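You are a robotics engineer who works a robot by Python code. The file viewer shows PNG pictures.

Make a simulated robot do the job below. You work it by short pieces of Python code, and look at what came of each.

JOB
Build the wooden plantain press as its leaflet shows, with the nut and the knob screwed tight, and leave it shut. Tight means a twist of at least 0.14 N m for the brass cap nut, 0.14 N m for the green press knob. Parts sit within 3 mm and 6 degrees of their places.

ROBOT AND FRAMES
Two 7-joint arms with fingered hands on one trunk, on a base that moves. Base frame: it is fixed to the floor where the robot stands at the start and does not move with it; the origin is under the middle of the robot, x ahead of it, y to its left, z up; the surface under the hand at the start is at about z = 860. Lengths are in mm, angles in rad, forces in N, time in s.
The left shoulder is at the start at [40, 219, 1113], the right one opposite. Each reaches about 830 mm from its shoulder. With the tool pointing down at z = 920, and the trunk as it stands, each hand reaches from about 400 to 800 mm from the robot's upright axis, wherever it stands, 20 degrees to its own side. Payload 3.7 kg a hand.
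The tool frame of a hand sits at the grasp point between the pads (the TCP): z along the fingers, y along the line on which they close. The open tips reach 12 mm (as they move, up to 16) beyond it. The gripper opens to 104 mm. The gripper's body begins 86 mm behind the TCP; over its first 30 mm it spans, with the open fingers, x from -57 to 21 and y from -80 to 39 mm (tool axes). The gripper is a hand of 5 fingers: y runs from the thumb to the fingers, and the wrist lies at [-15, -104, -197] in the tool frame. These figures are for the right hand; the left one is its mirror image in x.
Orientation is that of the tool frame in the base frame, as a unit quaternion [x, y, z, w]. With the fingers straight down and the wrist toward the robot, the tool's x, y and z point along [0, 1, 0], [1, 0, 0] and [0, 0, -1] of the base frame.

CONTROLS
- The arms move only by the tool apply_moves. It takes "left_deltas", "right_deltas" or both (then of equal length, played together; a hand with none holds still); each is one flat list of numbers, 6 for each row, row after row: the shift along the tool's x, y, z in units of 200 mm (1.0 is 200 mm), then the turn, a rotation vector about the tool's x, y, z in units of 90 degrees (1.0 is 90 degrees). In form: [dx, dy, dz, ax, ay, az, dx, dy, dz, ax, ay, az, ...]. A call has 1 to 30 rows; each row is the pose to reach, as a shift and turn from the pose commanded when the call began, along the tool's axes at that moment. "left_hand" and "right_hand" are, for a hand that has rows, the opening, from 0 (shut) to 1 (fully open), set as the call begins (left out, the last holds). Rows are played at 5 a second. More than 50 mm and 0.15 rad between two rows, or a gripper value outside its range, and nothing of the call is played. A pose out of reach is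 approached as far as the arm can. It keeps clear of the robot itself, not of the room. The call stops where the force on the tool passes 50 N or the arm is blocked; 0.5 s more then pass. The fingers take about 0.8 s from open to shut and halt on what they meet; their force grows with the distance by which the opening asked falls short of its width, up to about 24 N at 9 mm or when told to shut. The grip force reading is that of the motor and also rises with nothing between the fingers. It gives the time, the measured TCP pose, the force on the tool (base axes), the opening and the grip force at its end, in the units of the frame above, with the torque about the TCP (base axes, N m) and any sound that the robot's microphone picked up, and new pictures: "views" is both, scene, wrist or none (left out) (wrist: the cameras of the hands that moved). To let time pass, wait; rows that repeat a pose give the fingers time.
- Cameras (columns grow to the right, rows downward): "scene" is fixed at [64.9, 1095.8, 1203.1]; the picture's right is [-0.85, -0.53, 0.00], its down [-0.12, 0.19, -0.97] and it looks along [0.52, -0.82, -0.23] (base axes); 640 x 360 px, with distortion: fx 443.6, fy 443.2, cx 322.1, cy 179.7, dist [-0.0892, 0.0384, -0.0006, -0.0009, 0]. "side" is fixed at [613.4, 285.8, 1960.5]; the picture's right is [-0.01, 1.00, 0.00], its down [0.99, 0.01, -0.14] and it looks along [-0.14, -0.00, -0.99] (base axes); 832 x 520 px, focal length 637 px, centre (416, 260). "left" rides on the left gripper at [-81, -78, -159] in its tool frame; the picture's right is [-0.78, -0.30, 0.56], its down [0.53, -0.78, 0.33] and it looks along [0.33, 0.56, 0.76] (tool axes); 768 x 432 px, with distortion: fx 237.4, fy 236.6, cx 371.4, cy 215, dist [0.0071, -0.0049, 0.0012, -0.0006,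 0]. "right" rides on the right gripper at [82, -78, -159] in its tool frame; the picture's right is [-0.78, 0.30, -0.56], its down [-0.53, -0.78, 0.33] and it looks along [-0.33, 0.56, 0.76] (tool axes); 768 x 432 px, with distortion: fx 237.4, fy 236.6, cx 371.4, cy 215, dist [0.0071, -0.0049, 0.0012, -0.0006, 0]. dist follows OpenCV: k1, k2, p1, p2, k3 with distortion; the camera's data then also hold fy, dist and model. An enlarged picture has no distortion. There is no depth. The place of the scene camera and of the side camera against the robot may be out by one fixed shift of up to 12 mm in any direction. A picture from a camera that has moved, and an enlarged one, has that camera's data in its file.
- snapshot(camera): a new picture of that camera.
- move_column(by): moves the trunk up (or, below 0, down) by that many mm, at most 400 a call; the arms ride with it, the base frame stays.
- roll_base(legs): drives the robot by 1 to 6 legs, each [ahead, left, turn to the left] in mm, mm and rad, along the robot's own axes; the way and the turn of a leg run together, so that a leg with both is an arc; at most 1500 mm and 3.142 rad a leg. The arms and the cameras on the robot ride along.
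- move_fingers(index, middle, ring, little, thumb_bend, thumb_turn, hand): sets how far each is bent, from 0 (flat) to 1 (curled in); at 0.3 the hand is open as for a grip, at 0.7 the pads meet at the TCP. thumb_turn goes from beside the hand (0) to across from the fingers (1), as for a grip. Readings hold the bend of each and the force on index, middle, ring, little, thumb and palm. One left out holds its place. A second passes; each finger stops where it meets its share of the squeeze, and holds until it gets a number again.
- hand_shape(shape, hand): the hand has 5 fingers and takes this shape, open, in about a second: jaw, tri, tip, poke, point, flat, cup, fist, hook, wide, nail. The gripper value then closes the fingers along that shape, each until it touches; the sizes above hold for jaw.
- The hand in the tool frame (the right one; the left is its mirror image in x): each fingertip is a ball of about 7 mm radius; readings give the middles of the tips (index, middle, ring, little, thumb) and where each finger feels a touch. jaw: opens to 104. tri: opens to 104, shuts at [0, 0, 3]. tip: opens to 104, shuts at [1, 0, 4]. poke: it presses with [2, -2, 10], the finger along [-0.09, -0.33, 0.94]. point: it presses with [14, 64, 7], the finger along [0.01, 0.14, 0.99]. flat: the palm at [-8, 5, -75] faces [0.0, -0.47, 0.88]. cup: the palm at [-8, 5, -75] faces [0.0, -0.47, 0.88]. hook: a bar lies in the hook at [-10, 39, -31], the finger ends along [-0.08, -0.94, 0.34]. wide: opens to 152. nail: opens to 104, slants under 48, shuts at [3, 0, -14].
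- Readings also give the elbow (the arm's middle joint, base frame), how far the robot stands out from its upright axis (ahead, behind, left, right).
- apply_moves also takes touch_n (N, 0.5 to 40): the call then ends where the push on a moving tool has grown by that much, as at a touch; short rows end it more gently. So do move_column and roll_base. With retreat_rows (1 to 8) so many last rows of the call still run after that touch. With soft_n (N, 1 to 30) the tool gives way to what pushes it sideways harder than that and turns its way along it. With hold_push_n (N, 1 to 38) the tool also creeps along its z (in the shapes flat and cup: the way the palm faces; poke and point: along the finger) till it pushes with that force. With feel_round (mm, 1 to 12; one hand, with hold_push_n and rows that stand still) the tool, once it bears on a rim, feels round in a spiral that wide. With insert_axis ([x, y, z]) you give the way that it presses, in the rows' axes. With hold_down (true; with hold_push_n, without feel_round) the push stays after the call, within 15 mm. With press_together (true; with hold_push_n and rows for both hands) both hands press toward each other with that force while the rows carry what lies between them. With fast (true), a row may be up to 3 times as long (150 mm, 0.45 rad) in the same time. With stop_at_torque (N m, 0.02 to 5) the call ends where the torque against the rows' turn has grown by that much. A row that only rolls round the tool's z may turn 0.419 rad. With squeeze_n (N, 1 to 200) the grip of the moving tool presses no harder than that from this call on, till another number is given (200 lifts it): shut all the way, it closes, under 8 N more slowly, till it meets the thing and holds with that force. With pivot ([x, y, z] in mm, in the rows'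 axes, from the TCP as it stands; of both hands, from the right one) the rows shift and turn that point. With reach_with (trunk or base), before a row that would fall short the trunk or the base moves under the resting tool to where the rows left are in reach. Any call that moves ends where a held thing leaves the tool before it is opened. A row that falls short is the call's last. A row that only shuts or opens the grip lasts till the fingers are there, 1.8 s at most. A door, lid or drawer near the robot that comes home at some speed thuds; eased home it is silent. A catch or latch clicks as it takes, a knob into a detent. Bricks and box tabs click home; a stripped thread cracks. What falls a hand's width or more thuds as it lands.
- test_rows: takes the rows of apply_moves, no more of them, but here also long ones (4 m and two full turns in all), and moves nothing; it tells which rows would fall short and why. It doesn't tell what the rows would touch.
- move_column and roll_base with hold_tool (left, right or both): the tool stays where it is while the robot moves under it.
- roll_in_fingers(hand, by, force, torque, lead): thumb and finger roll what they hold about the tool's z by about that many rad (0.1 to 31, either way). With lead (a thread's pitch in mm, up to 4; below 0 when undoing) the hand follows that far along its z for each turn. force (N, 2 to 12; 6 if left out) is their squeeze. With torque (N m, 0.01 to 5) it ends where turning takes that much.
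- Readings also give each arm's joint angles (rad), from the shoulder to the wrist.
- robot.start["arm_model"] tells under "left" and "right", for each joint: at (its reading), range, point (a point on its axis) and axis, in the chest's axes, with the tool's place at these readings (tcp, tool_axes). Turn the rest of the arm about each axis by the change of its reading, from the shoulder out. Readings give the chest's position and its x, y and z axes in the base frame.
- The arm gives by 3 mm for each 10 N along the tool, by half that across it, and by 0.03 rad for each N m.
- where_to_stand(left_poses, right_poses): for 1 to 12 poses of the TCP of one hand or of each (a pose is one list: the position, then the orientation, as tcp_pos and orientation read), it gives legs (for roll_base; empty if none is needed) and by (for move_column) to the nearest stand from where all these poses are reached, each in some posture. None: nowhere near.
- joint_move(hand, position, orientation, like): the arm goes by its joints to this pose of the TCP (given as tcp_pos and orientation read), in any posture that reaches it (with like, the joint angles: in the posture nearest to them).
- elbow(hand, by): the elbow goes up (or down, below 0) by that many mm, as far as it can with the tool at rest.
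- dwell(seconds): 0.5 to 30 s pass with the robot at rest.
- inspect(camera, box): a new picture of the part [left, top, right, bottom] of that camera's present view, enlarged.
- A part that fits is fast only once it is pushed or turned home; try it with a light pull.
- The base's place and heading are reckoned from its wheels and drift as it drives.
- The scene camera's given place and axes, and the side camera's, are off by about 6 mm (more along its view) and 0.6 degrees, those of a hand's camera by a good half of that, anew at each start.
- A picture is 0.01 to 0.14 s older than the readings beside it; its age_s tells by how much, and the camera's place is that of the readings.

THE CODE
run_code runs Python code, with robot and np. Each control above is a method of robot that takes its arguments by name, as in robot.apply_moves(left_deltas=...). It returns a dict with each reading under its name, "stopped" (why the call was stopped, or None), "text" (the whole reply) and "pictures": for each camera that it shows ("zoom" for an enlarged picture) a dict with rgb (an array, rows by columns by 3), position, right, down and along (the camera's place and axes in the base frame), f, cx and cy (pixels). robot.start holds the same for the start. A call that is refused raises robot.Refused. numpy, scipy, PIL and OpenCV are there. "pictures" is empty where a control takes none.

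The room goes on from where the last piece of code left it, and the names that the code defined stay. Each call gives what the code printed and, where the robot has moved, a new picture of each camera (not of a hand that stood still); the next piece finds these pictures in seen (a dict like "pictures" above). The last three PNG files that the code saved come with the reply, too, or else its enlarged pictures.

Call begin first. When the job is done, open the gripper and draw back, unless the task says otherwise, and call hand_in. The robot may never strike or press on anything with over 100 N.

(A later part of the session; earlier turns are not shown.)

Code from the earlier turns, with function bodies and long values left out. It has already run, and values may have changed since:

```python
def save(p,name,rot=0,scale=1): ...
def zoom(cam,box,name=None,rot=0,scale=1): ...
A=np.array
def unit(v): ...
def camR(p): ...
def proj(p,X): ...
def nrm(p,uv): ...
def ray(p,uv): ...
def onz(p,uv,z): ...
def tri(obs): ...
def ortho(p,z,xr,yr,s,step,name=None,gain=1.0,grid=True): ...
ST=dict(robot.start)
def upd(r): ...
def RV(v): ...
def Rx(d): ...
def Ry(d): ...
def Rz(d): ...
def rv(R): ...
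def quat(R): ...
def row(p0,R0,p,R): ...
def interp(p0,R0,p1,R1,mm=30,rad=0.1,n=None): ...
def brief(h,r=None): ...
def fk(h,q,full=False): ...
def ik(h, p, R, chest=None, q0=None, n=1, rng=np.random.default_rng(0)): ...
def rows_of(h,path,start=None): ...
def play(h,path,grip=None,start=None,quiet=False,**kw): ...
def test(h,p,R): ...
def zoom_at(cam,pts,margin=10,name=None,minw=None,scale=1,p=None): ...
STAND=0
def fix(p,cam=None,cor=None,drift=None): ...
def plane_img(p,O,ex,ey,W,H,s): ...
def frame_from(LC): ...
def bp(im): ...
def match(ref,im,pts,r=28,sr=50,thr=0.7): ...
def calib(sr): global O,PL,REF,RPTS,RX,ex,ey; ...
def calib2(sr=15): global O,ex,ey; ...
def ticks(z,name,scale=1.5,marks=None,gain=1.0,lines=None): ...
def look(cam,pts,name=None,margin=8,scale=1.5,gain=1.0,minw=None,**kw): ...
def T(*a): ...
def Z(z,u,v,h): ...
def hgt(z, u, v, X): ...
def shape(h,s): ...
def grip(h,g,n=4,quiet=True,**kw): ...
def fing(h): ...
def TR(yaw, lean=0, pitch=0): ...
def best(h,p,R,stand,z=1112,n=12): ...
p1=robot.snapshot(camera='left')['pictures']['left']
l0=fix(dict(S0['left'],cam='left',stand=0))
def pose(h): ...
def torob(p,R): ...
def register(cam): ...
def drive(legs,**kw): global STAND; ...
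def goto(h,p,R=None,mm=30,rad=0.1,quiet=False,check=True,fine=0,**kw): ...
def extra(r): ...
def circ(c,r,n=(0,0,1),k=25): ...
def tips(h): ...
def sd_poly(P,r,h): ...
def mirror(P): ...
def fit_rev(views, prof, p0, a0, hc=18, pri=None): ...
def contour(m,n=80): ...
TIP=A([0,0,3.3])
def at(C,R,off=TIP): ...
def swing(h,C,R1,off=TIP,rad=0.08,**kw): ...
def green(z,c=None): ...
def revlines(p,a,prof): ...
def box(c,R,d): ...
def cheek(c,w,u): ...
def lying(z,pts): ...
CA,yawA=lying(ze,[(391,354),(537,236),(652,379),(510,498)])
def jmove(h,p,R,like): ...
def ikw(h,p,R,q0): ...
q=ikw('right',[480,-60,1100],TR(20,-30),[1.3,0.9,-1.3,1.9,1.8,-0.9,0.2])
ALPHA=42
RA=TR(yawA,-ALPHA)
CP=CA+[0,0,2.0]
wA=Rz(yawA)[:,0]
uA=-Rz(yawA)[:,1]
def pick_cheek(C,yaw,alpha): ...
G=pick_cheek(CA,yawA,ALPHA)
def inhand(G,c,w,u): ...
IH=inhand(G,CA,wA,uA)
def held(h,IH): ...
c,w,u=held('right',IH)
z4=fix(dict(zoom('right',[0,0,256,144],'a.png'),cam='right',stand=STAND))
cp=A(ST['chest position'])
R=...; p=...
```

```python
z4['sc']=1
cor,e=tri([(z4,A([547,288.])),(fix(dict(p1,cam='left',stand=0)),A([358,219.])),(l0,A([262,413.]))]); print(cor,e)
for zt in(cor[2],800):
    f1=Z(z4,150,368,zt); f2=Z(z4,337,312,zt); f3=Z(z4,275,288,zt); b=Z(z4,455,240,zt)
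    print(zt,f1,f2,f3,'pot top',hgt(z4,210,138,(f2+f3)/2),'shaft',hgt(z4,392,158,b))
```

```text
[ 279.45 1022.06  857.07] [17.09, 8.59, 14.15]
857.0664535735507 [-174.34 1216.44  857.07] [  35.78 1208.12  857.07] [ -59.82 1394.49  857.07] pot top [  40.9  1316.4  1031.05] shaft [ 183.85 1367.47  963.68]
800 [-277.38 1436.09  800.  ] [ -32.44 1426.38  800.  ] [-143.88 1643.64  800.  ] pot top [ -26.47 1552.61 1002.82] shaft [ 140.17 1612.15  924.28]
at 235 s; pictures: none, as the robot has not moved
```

```python
cp=A(ST['chest position'])
p=A([520,330,1120])+[cp[0],cp[1],0]; R=TR(-10,0,25)
q=ikw('left',p,R,[1.2,1.0,-1.1,1.7,1.8,-1.2,0.3])
print(test('left',p,R))
goto('left',p,R)
```

```text
ik 0.0 [ 1.41  1.32 -0.89  1.98  1.24 -1.1   0.51] [ 186.  735. 1114.] 0.54
every row is in reach
left fingertips at the last pose, as now bent (base frame): [[619.0, 524.0, 1142.0], [624.0, 540.0, 1142.0], [626.0, 557.0, 1146.0], [618.0, 574.0, 1161.0], [515.0, 548.0, 1094.0]]
left t 240.3 p [ 568.3   543.92 1121.  ] z [ 0.42 -0.07 -0.91] y [ 0.89 -0.16  0.42] F [-0.5, -0.2, 0.1] M [-0.02, -0.01, 0.04] open 96.2 gf 0.2 ff [0.1, 0.0, 0.1, 0.0, 0.0, 0.0] stop None
   err [-1.2  -1.18  1.  ] 0.18 q [-0.876, 1.778, 1.258, 1.995, 1.302, -0.894, 0.606] elbow [161.9, 738.4, 1167.4]
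at 240 s; pictures: scene, left, side
```

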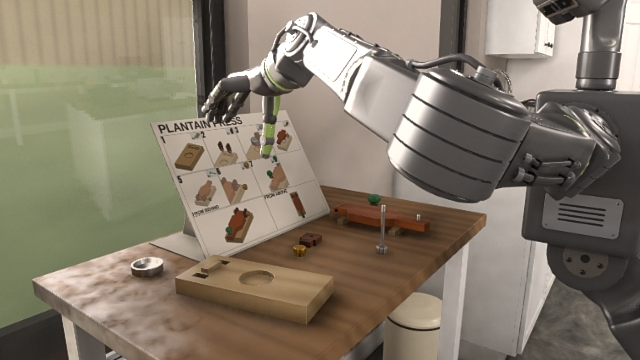

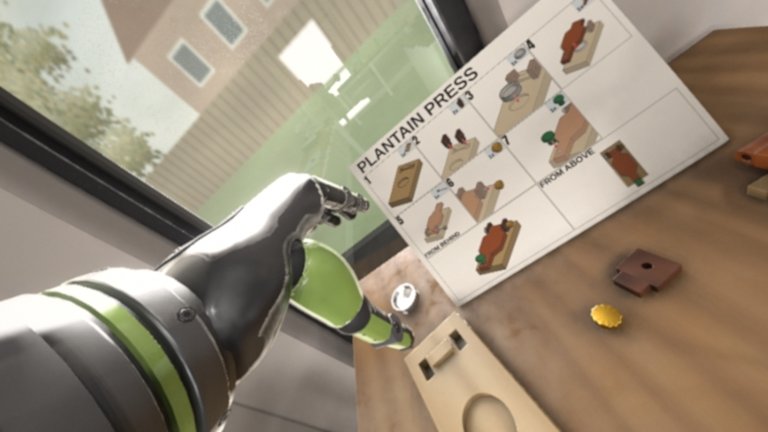

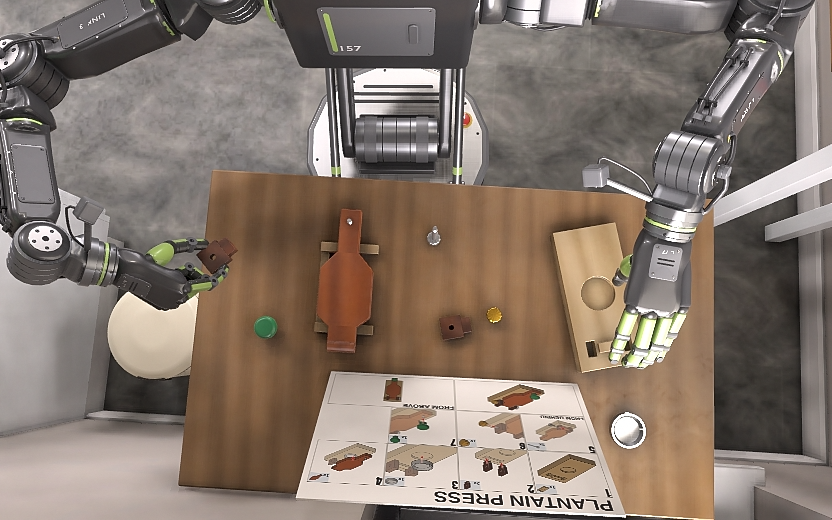

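```python
drive([[-15,435,0]],touch_n=10)
register('right')
print(ST['stands out'],ST['left_elbow'],ST['right_elbow']); brief('right')
save(robot.snapshot(camera='left')['pictures']['left'],'a.png')
```

```text
robot [37.2, 648.4, -0.006] None chest [37.4, 647.0, 1121.6]
   >> right_touch: [[-1.3, 17.9, 4.5], -, -, -, [-1.6, -20.1, 3.1]]
register right 54 drift [5.09 7.66 3.91] view err [-0.01 -0.05 -0.06  0.68 -0.36  0.18] rms 0.2
[585.0, 369.0, 594.0, 575.0] [144.4, 1171.7, 1169.9] [201.8, 136.9, 1099.4]
right t 251.5 p [ 463.83  408.96 1031.8 ] z [-0.44  0.5  -0.75] y [ 0.76  0.65 -0.  ] F [-0.1, 0.1, -0.5] M [0.01, -0.01, 0.04] open 30.5 gf 18.0 ff [17.1, 0.1, 0.1, 0.1, 17.0, 0.0] stop None
at 253 s; pictures: scene, right, left, side, a.png
```

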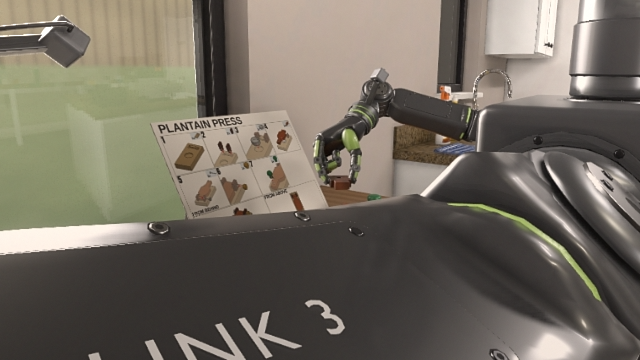

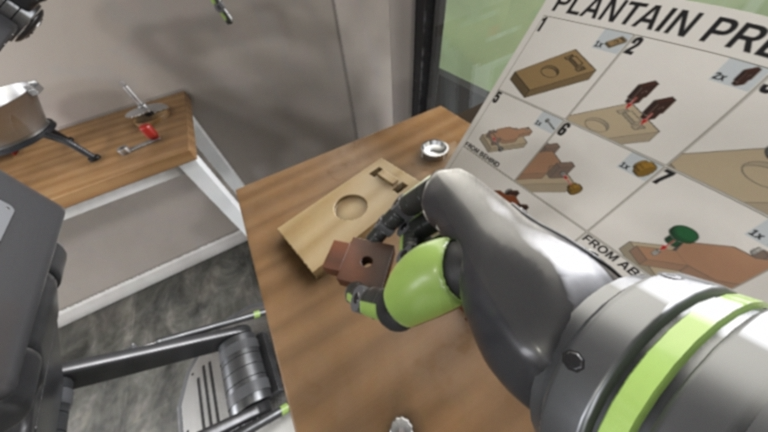

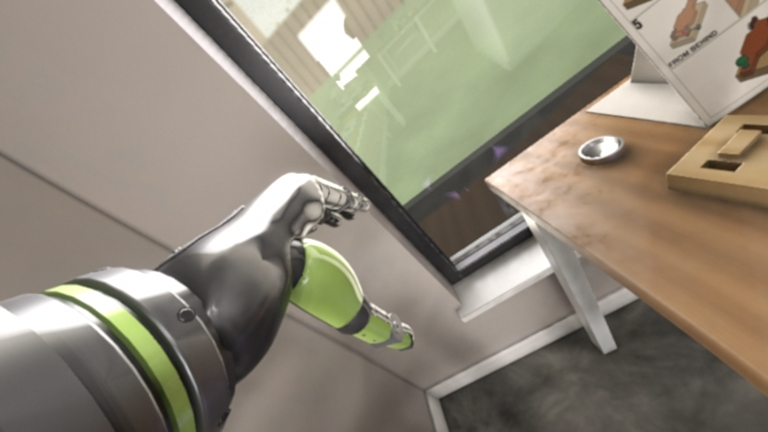

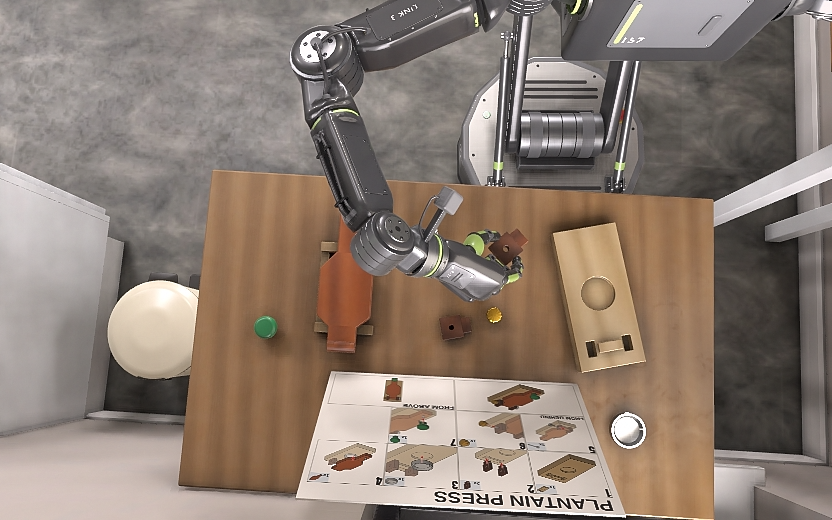

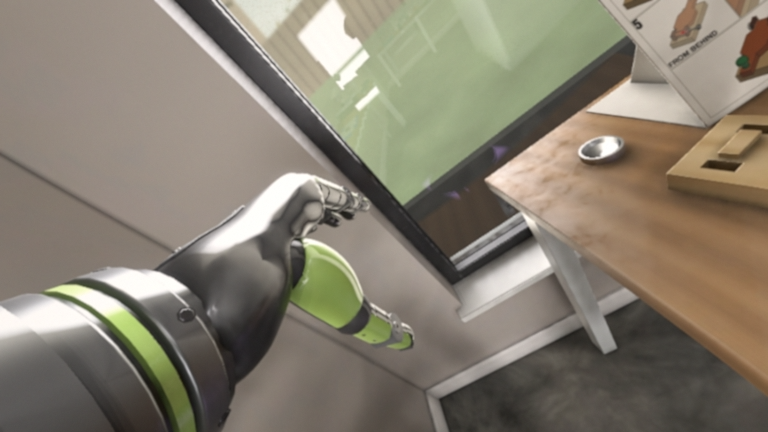

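```python
BYAW=10.0; BC=A([520.3,584.7,889.4])
def bp_(a,b,h=0): return BC+Rz(BYAW)@A([a,b,h],float)
def e1(): return Rz(BYAW)[:,0]
def e2(): return Rz(BYAW)[:,1]
UP=A([0,0,1.])
def base_lines():
    Rb=Rz(BYAW)
    return box(bp_(0,0,-14.8),Rb,(240,110,29.6))+box(bp_(85,31),Rb,(27,15,0))[:1]+box(bp_(85,-31),Rb,(27,15,0))[:1]+box(bp_(85,0,4),Rb,(15.5,39.5,8))+[circ(bp_(-5,0),29.5)]
def tool_for(IH,c,w,u):
    F0=np.stack([IH[1],IH[2],np.cross(IH[1],IH[2])],1); F1=np.stack([w,u,np.cross(w,u)],1); R=F1@np.linalg.inv(F0)
    U,_,Vt=np.linalg.svd(R); R=U@Vt; return A(c)-R@IH[0],R
goto('right',[540,460,1010],TR(15,0),mm=25)
register('right')
p,R=tool_for(IH,bp_(85,-31,75),e1(),UP); print(p,R)
print(test('right',p,R))
```

```text
right t 257.5 p [ 538.63  460.25 1011.  ] z [ 0.  0. -1.] y [0.97 0.26 0.  ] F [-0.9, 0.6, -1.1] M [0.01, 0.01, 0.02] open 30.5 gf 17.8 ff [17.0, 0.1, 0.0, 0.0, 17.0, 0.0] stop None
   err [-1.37  0.25  1.  ] 0.34 q [1.576, 0.955, -1.281, 1.963, 1.248, -1.358, 0.75] elbow [273.3, 176.6, 1127.6]
register right 49 drift [4.67 7.23 4.9 ] view err [-0.39  0.39 -0.33 -1.25 -0.33 -0.52] rms 0.19
[609.12 575.89 966.39] [[-0.11  0.98  0.13]
 [ 0.66  0.17 -0.73]
 [-0.75  0.   -0.67]]
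every row is in reach
right fingertips at the last pose, as now bent (base frame): [[629.0, 565.0, 964.0], [599.0, 603.0, 1011.0], [597.0, 596.0, 1028.0], [597.0, 591.0, 1040.0], [584.0, 558.0, 965.0]]
at 259 s; pictures: scene, right, side, 315_zoom.png
```

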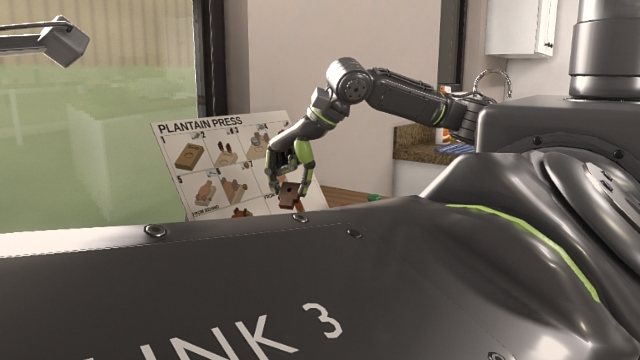

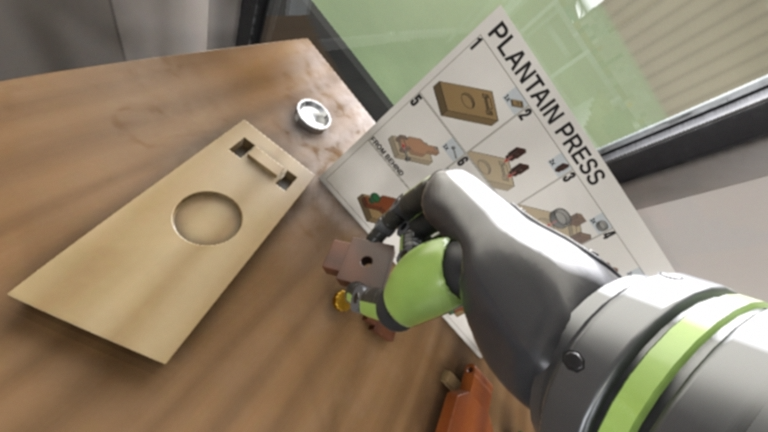

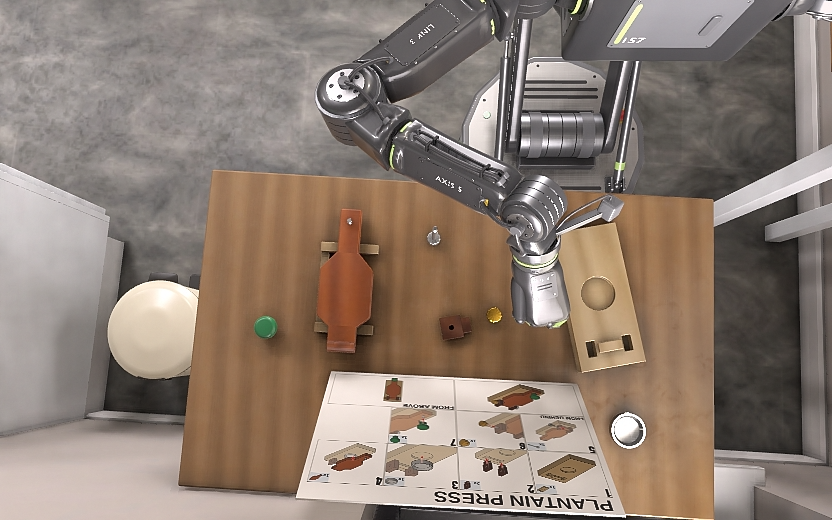

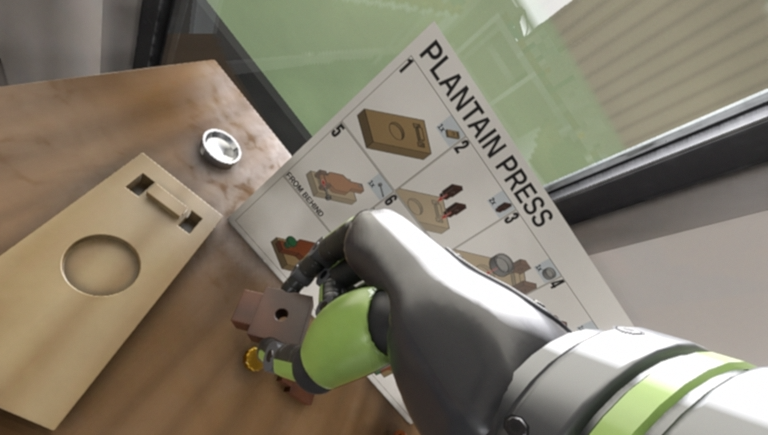

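```python
goto('right',p,R,mm=20,rad=0.07)
p,R=tool_for(IH,bp_(85,-31,46),e1(),UP)
goto('right',p,R,mm=6,fine=1,touch_n=4)
def views(side,gain=1.6):
    c,w,u=held('right',IH); m=bp_(85,31*side)
    z3=look('right',[c,m],'a.png',minw=170,gain=gain,lines=cheek(c,w,u)+base_lines())
    z1=look('side',[c,m],'b.png',gain=gain,lines=cheek(c,w,u)+base_lines())
    return z3,z1
z3,z1=views(-1)
```

```text
right t 263.9 p [609.4 574.2 965.1] z [ 0.13 -0.74 -0.66] y [ 0.98  0.18 -0.  ] F [-0.3, 0.2, -0.4] M [0.01, 0.0, 0.0] open 30.6 gf 18.4 ff [17.3, 0.0, 0.0, 0.1, 17.3, 0.0] stop None
   err [ 0.28 -1.69 -1.29] 0.5 q [1.677, 0.129, -1.752, 1.48, 0.745, -1.789, 0.822] elbow [388.3, 403.3, 1153.8]
right t 267.0 p [608.78 577.99 937.1 ] z [ 0.13 -0.73 -0.67] y [0.99 0.17 0.  ] F [-0.2, -0.3, -0.1] M [-0.04, 0.0, -0.01] open 30.6 gf 18.3 ff [17.3, 0.1, 0.0, 0.1, 17.3, 0.1] stop None
   err [-0.34  2.1  -0.29] 0.39 q [1.625, 0.12, -1.77, 1.468, 0.71, -1.775, 0.862] elbow [390.3, 404.8, 1134.2]
at 268 s; pictures: scene, right, side, a.png, b.png
```

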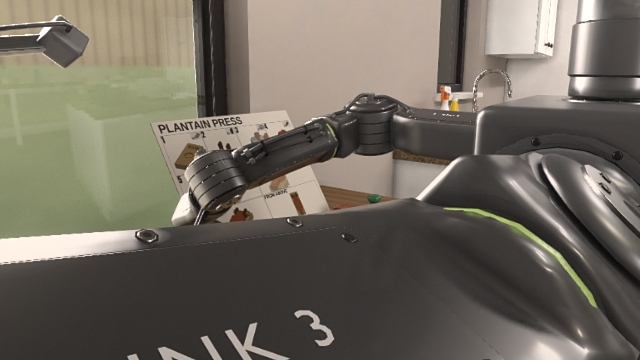

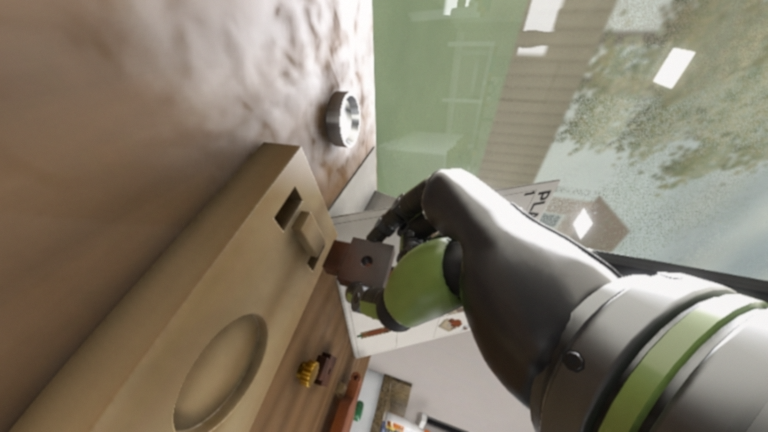

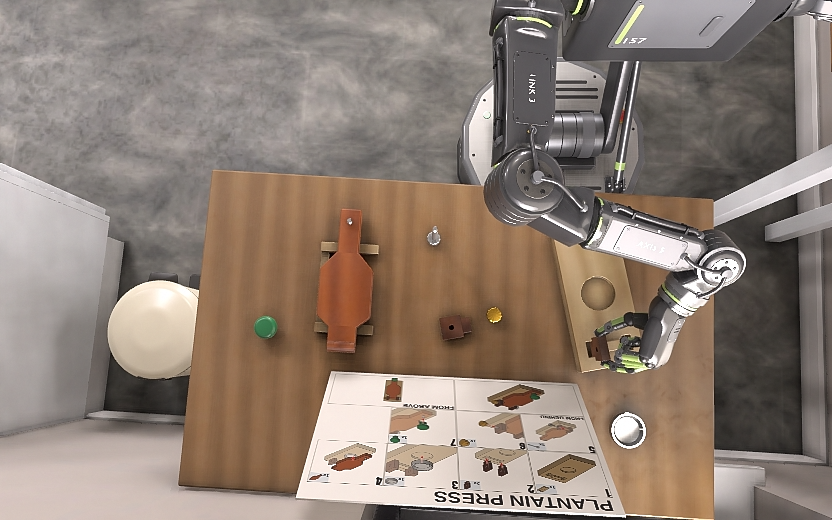

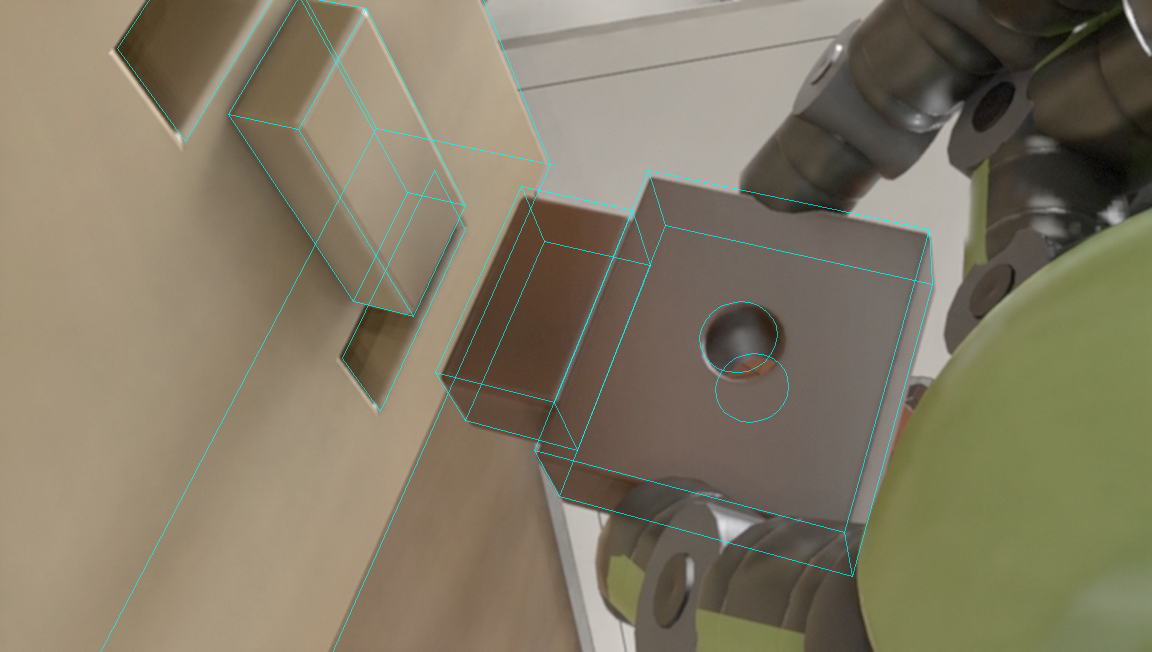

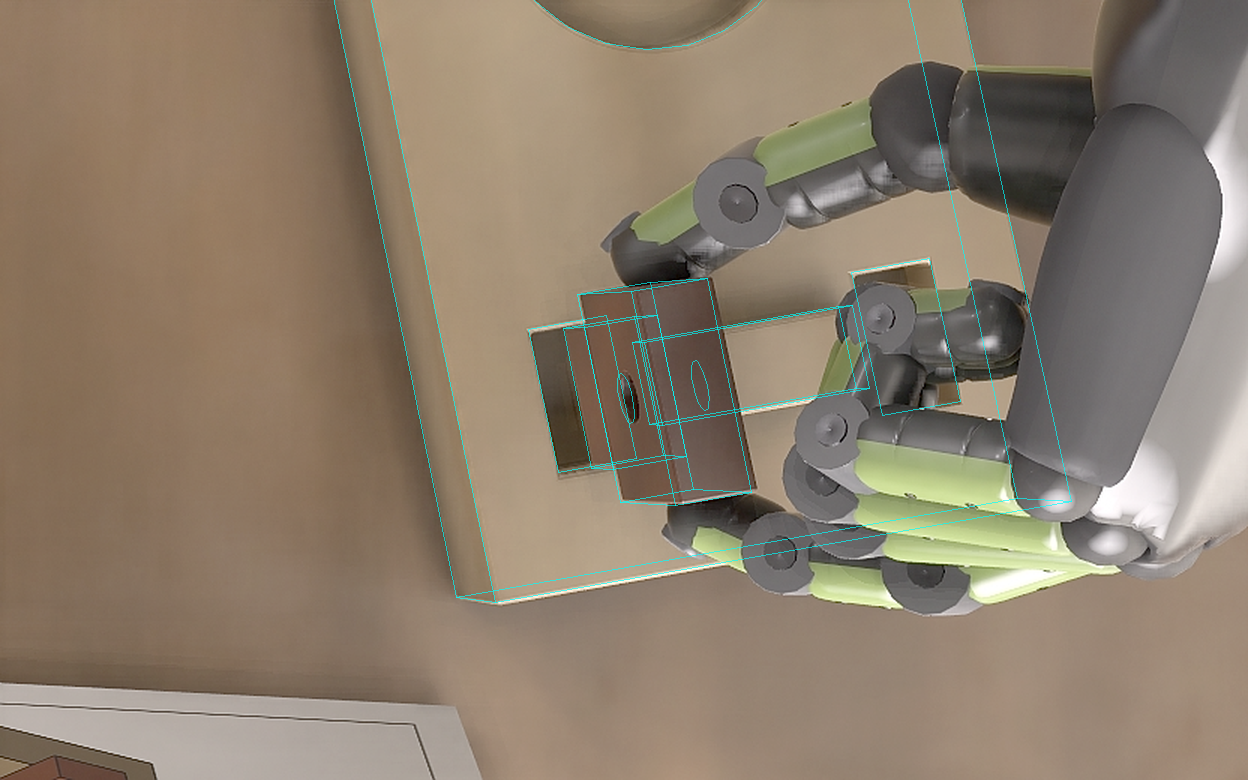

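```python
def nudge(h,dp,dR=None,n=2,about=None,**kw):
    p,R=pose(h); dR=np.eye(3) if dR is None else dR
    a=p if about is None else A(about)
    return play(h,interp(p,R,a+dR@(p-a)+A(dp,float),dR@R,n=n),quiet=True,**kw)
def settle(h,p,R,tol=0.35,gain=0.6,n=8,zt=1.0,off=np.zeros(3),verb=True,**kw):
    for i in range(n+1):
        p1,R1=pose(h); e=(p+R@off)-(p1+R1@off); w=rv(R@R1.T)
        if verb: print('   settle',e,np.degrees(w))
        if (np.linalg.norm(e[:2])<tol and abs(e[2])<zt and np.linalg.norm(w)<0.012) or i==n: break
        r=nudge(h,e*gain,RV(w*gain),n=1,about=p1+R1@off,**kw)
        if r['stopped']: break
    return e
p,R=tool_for(IH,bp_(85,-31,42),e1(),UP)
settle('right',p,R,off=IH[0]-33*IH[2])
nudge('right',[0,0,-5],n=3)
p,R=tool_for(IH,bp_(85,-31,36.5),e1(),UP)
settle('right',p,R,off=IH[0]-33*IH[2])
z3,z1=views(-1)
```

```text
settle [ 0.38 -2.29 -3.67] [-0.3  -0.01  0.24]
   settle [ 1.69  0.64 -2.04] [ 0.23  0.16 -0.26]
   settle [-1.25 -0.11  0.27] [ 0.16  0.08 -0.23]
   settle [-0.08 -0.82 -0.29] [-0.18 -0.11  0.2 ]
   settle [ 1.12  0.09 -0.59] [-0.18 -0.11  0.2 ]
   settle [ 0.08 -0.79  0.38] [ 0.03  0.39 -0.11]
   settle [-1.51  0.94 -1.94] [ 0.26 -0.13 -0.13]
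   settle [-0.61 -1.26 -0.42] [ 0.08  0.22 -0.12]
   settle [-0.25  1.87  1.03] [-0.37 -0.08 -0.09]
   settle [0.56 1.37 1.63] [-0.37 -0.08 -0.09]
   settle [ 0.35 -0.37 -0.12] [0.06 0.02 0.24]
   settle [ 0.35 -0.37 -0.02] [0.06 0.02 0.24]
   settle [ 0.27  0.2  -0.63] [ 0.18 -0.13 -0.31]
at 280 s; pictures: scene, right, side, a.png, b.png
```

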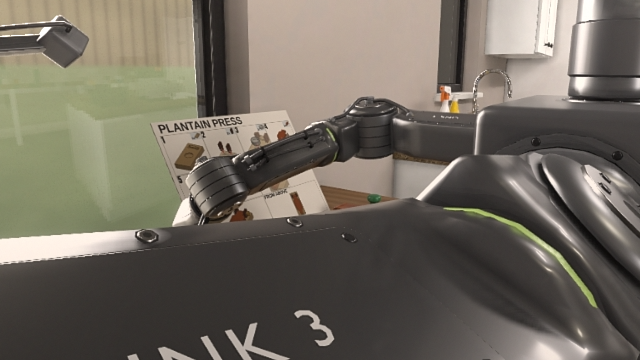

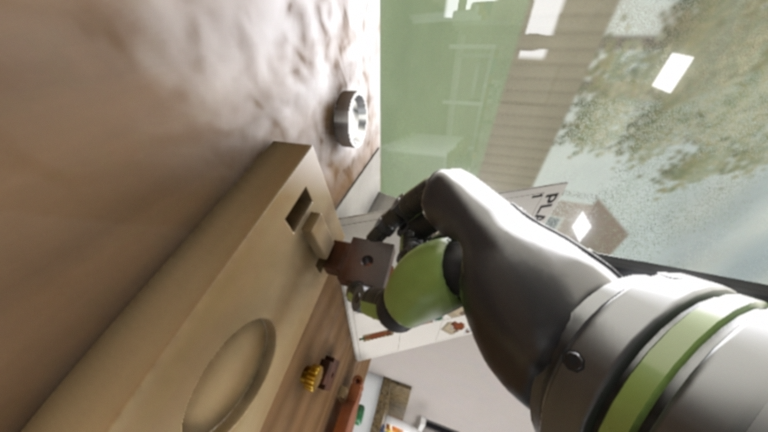

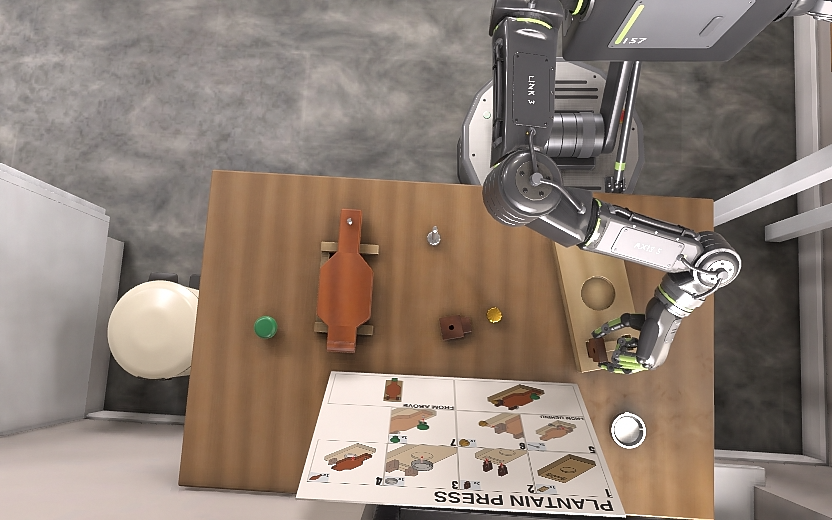

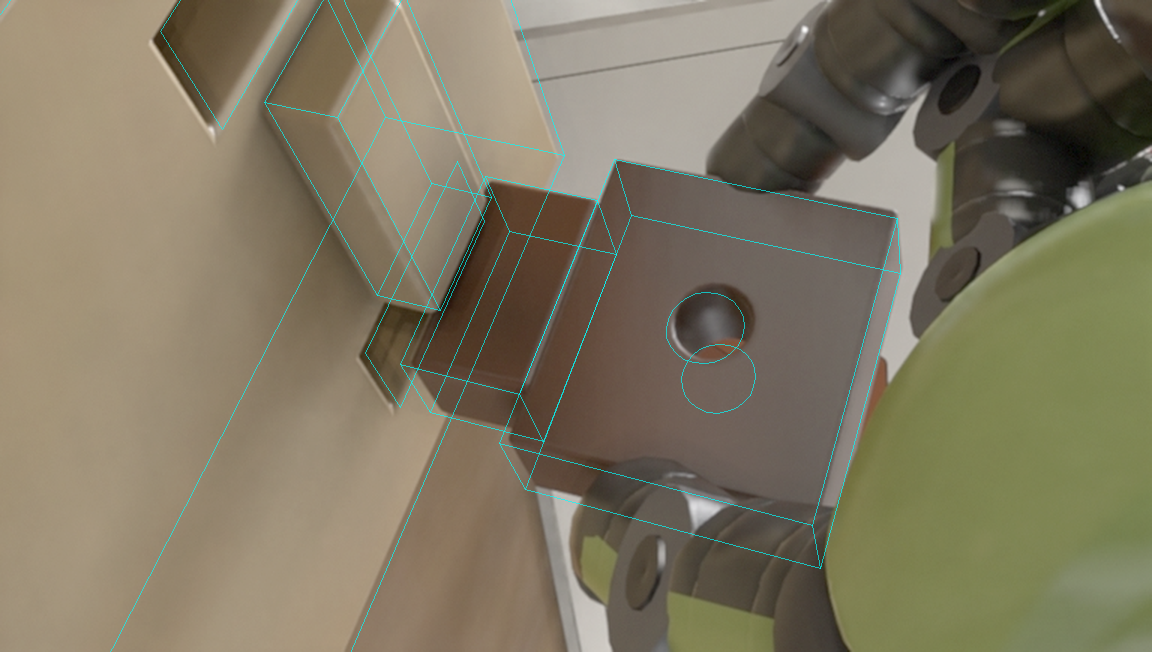

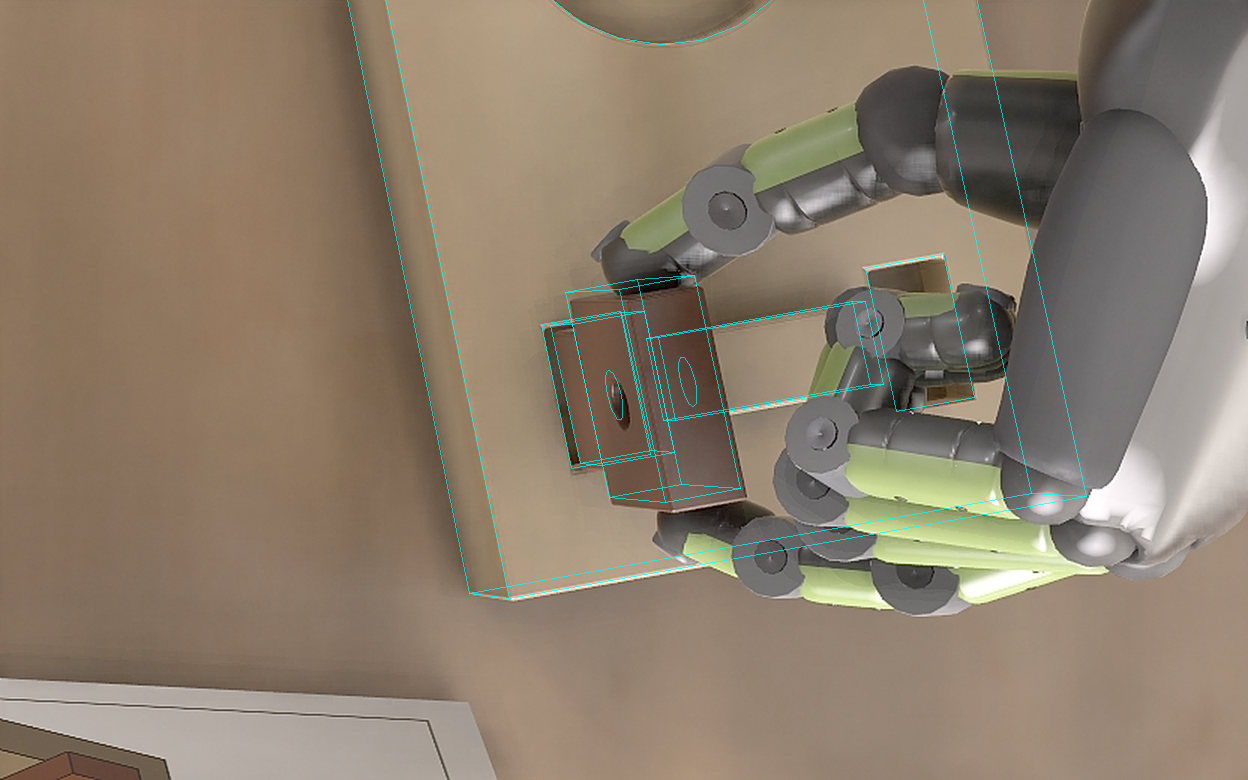

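```python
nudge('right',[-1.2,-0.4,-1.5])
def crop(z,X,half,name,scale=4,gain=1.6,lines=None,marks=None):
    u,v=proj(z,A(X,float)); u0=int(max(0,u-half*1.4)); v0=int(max(0,v-half))
    q=dict(z); q['rgb']=z['rgb'][v0:v0+2*half,u0:u0+int(2.8*half)]; q['cx']=z['cx']-u0; q['cy']=z['cy']-v0
    ticks(q,name,scale,gain=gain,lines=lines,marks=marks); return q
m=bp_(85,-31)
z1=crop(look('side',[m]),m+[0,5,0],100,'b.png',gain=1.8)
z3=crop(look('right',[m]),m,130,'a.png',3,gain=1.8)
```

```text
at 284 s; pictures: scene, side, b.png, a.png
```

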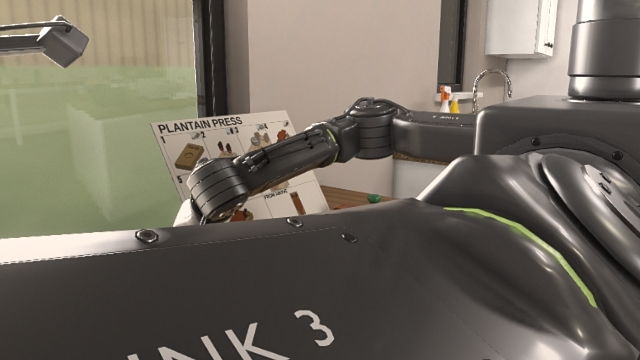

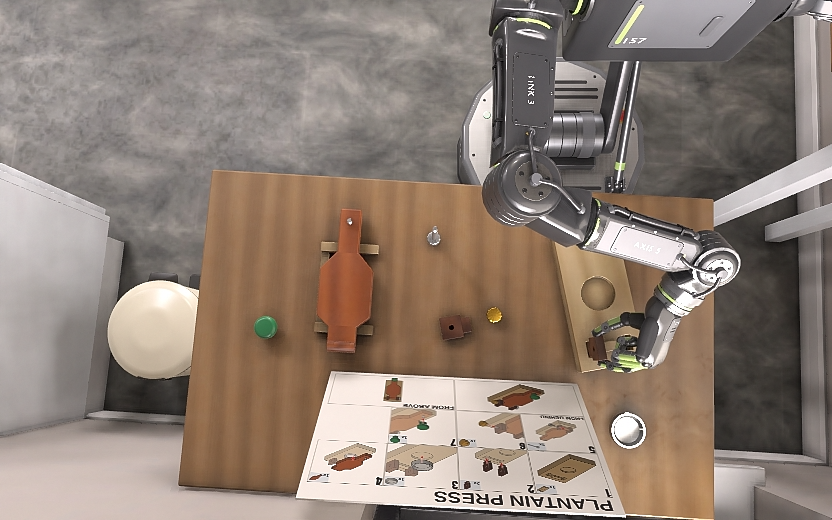

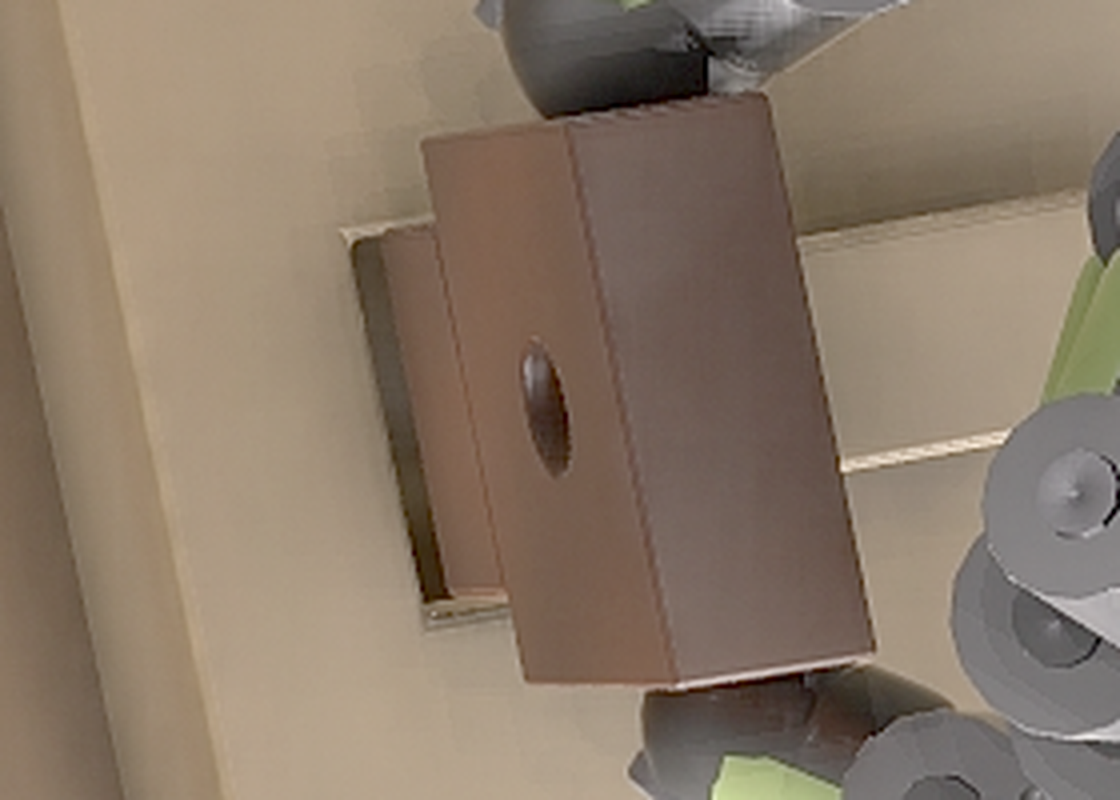

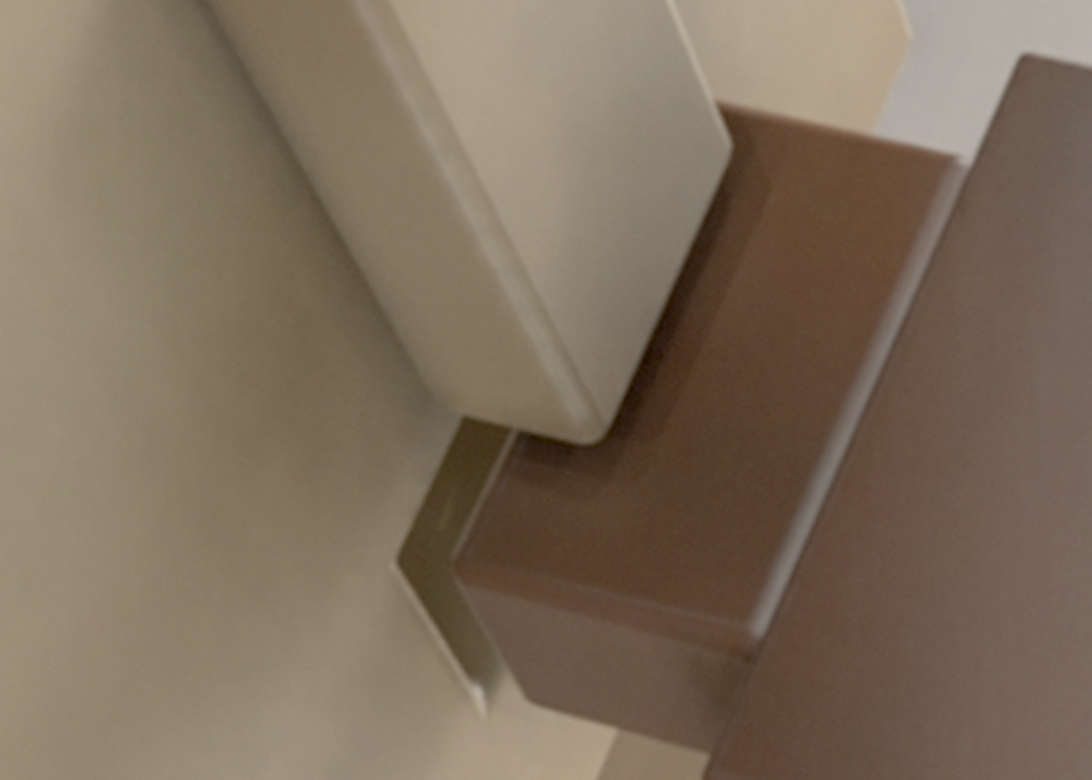

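```python
r=nudge('right',[0,0,-19],n=16,touch_n=4)
c,w,u=held('right',IH); print('centre height over base',c[2]-889.4); brief('right')
z3,z1=views(-1)
```

```text
right t 287.8 p [609.49 575.6  922.5 ] z [ 0.13 -0.74 -0.66] y [ 0.98  0.18 -0.  ] F [0.4, 0.7, 2.1] M [-0.01, -0.05, 0.0] open 29.5 gf 17.7 ff [17.8, 0.0, 0.1, 0.0, 16.8, 0.0] stop stopped in row 7 (right hand): the force on the tool changed by as much as was asked; the commanded pose now lies on the row's line, as far along as the tool got
   >> right_touch: [[-1.5, 19.9, 4.0], -, -, -, [-2.8, -18.5, 3.3]] | stopped in row 7 (right hand): the force on the tool changed by as much as was asked; the commanded pose now lies on the row's line, as far along as the tool got
centre height over base 31.13104809392337
right t 287.8 p [609.49 575.6  922.5 ] z [ 0.13 -0.74 -0.66] y [ 0.98  0.18 -0.  ] F [0.4, 0.7, 2.1] M [-0.01, -0.05, 0.0] open 29.5 gf 17.7 ff [17.8, 0.0, 0.1, 0.0, 16.8, 0.0] stop stopped in row 7 (right hand): the force on the tool changed by as much as was asked; the commanded pose now lies on the row's line, as far along as the tool got
at 289 s; pictures: scene, right, side, a.png, b.png
```

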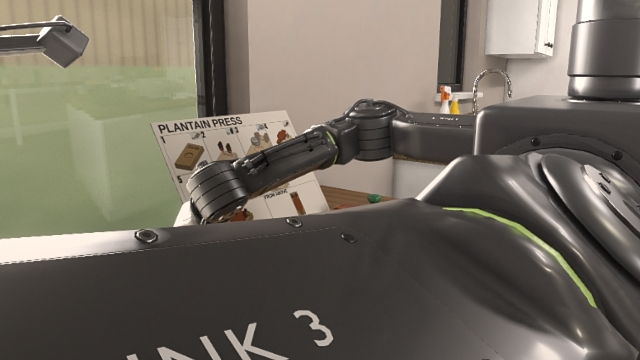

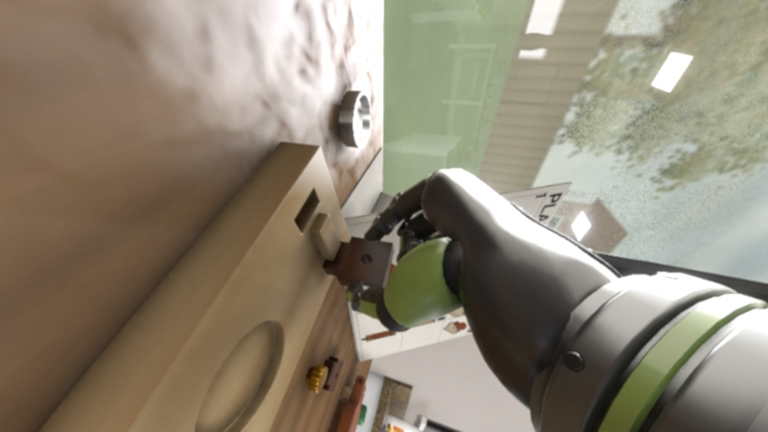

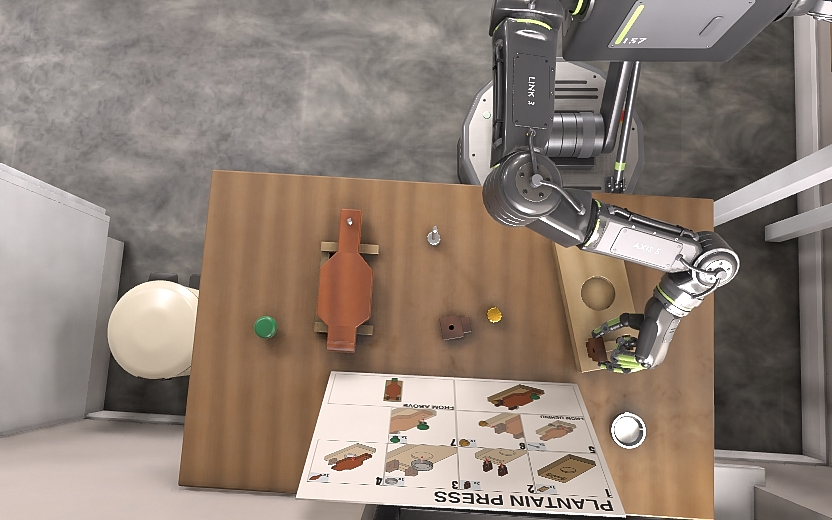

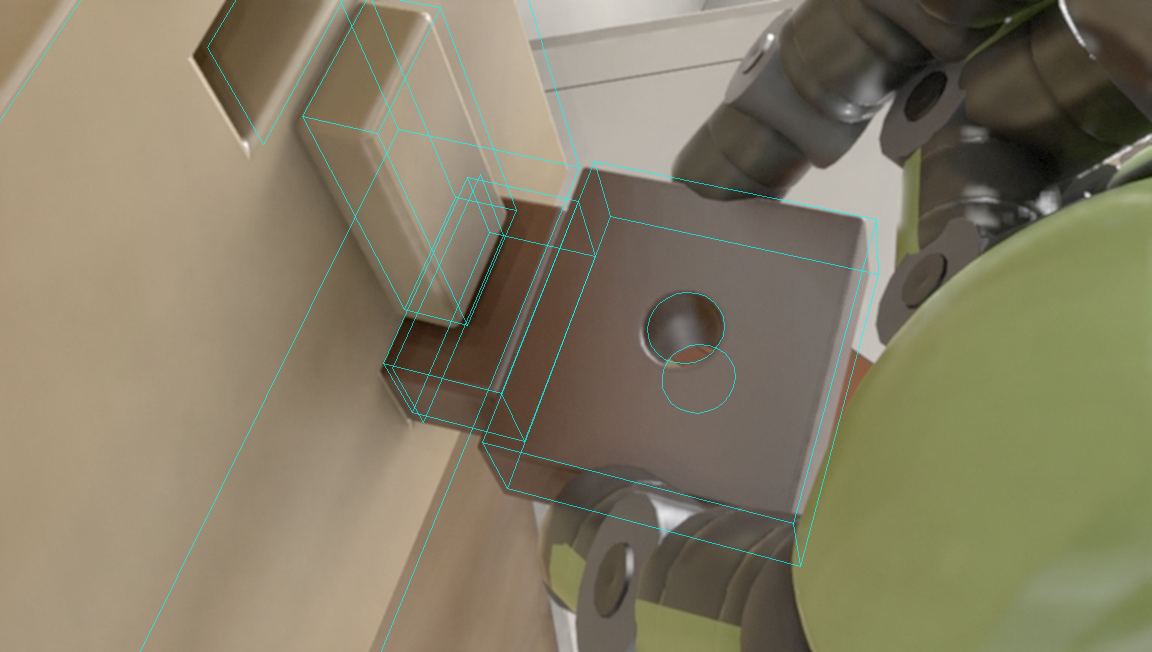

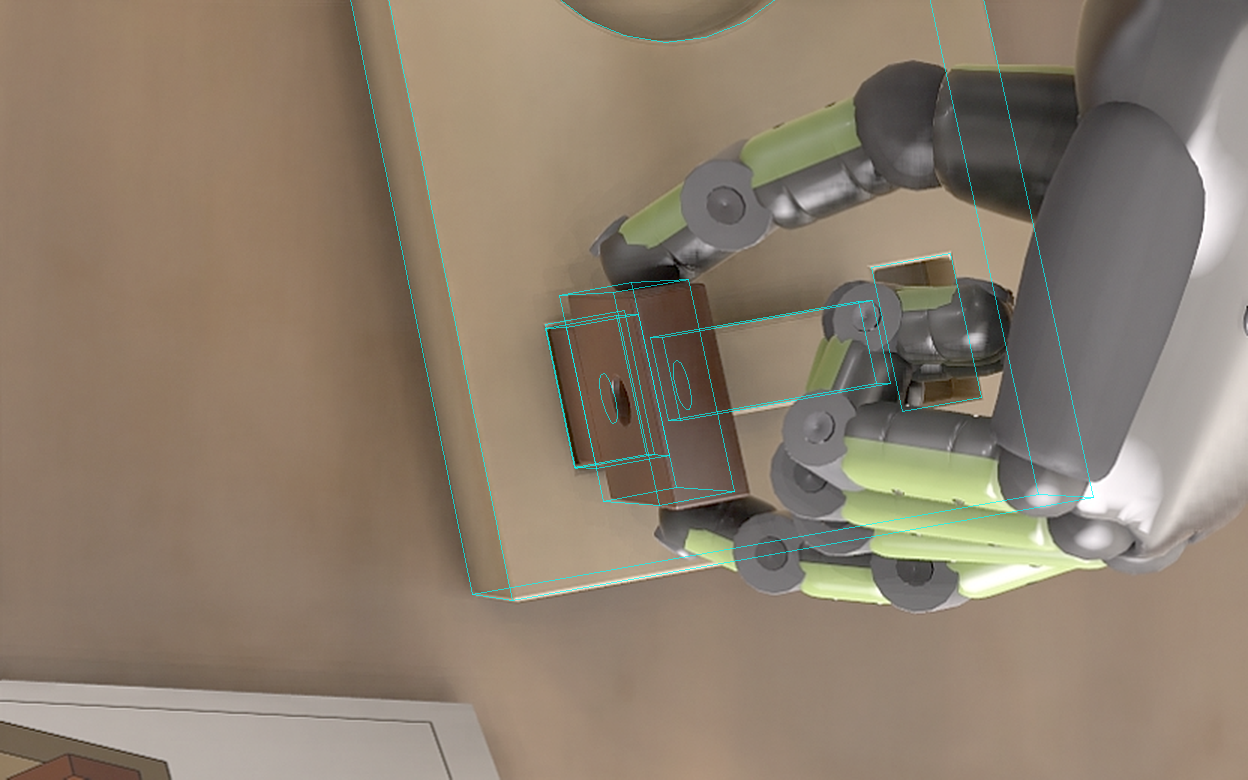

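```python
nudge('right',-e2()*2.0-e1()*0.3,n=3); brief('right')
def ideal(side,h): return cheek(bp_(85,31*side,18+h),e1(),UP)[:1]+cheek(bp_(85,31*side,18+h),e1(),UP)[1:6]
z1=crop(look('side',[m]),m+[0,5,0],100,'b.png',gain=1.8,lines=ideal(-1,13.5))
z3=crop(look('right',[m+[0,0,15]]),m+[0,0,15],190,'a.png',2,gain=1.8)
```

```text
right t 292.1 p [609.5 574.3 921. ] z [ 0.13 -0.74 -0.66] y [ 0.98  0.18 -0.  ] F [1.7, 0.1, 0.1] M [-0.01, -0.08, 0.06] open 31.2 gf 17.6 ff [17.8, 0.0, 0.0, 0.0, 16.4, 0.0] stop None
at 293 s; pictures: scene, side, b.png, a.png
```

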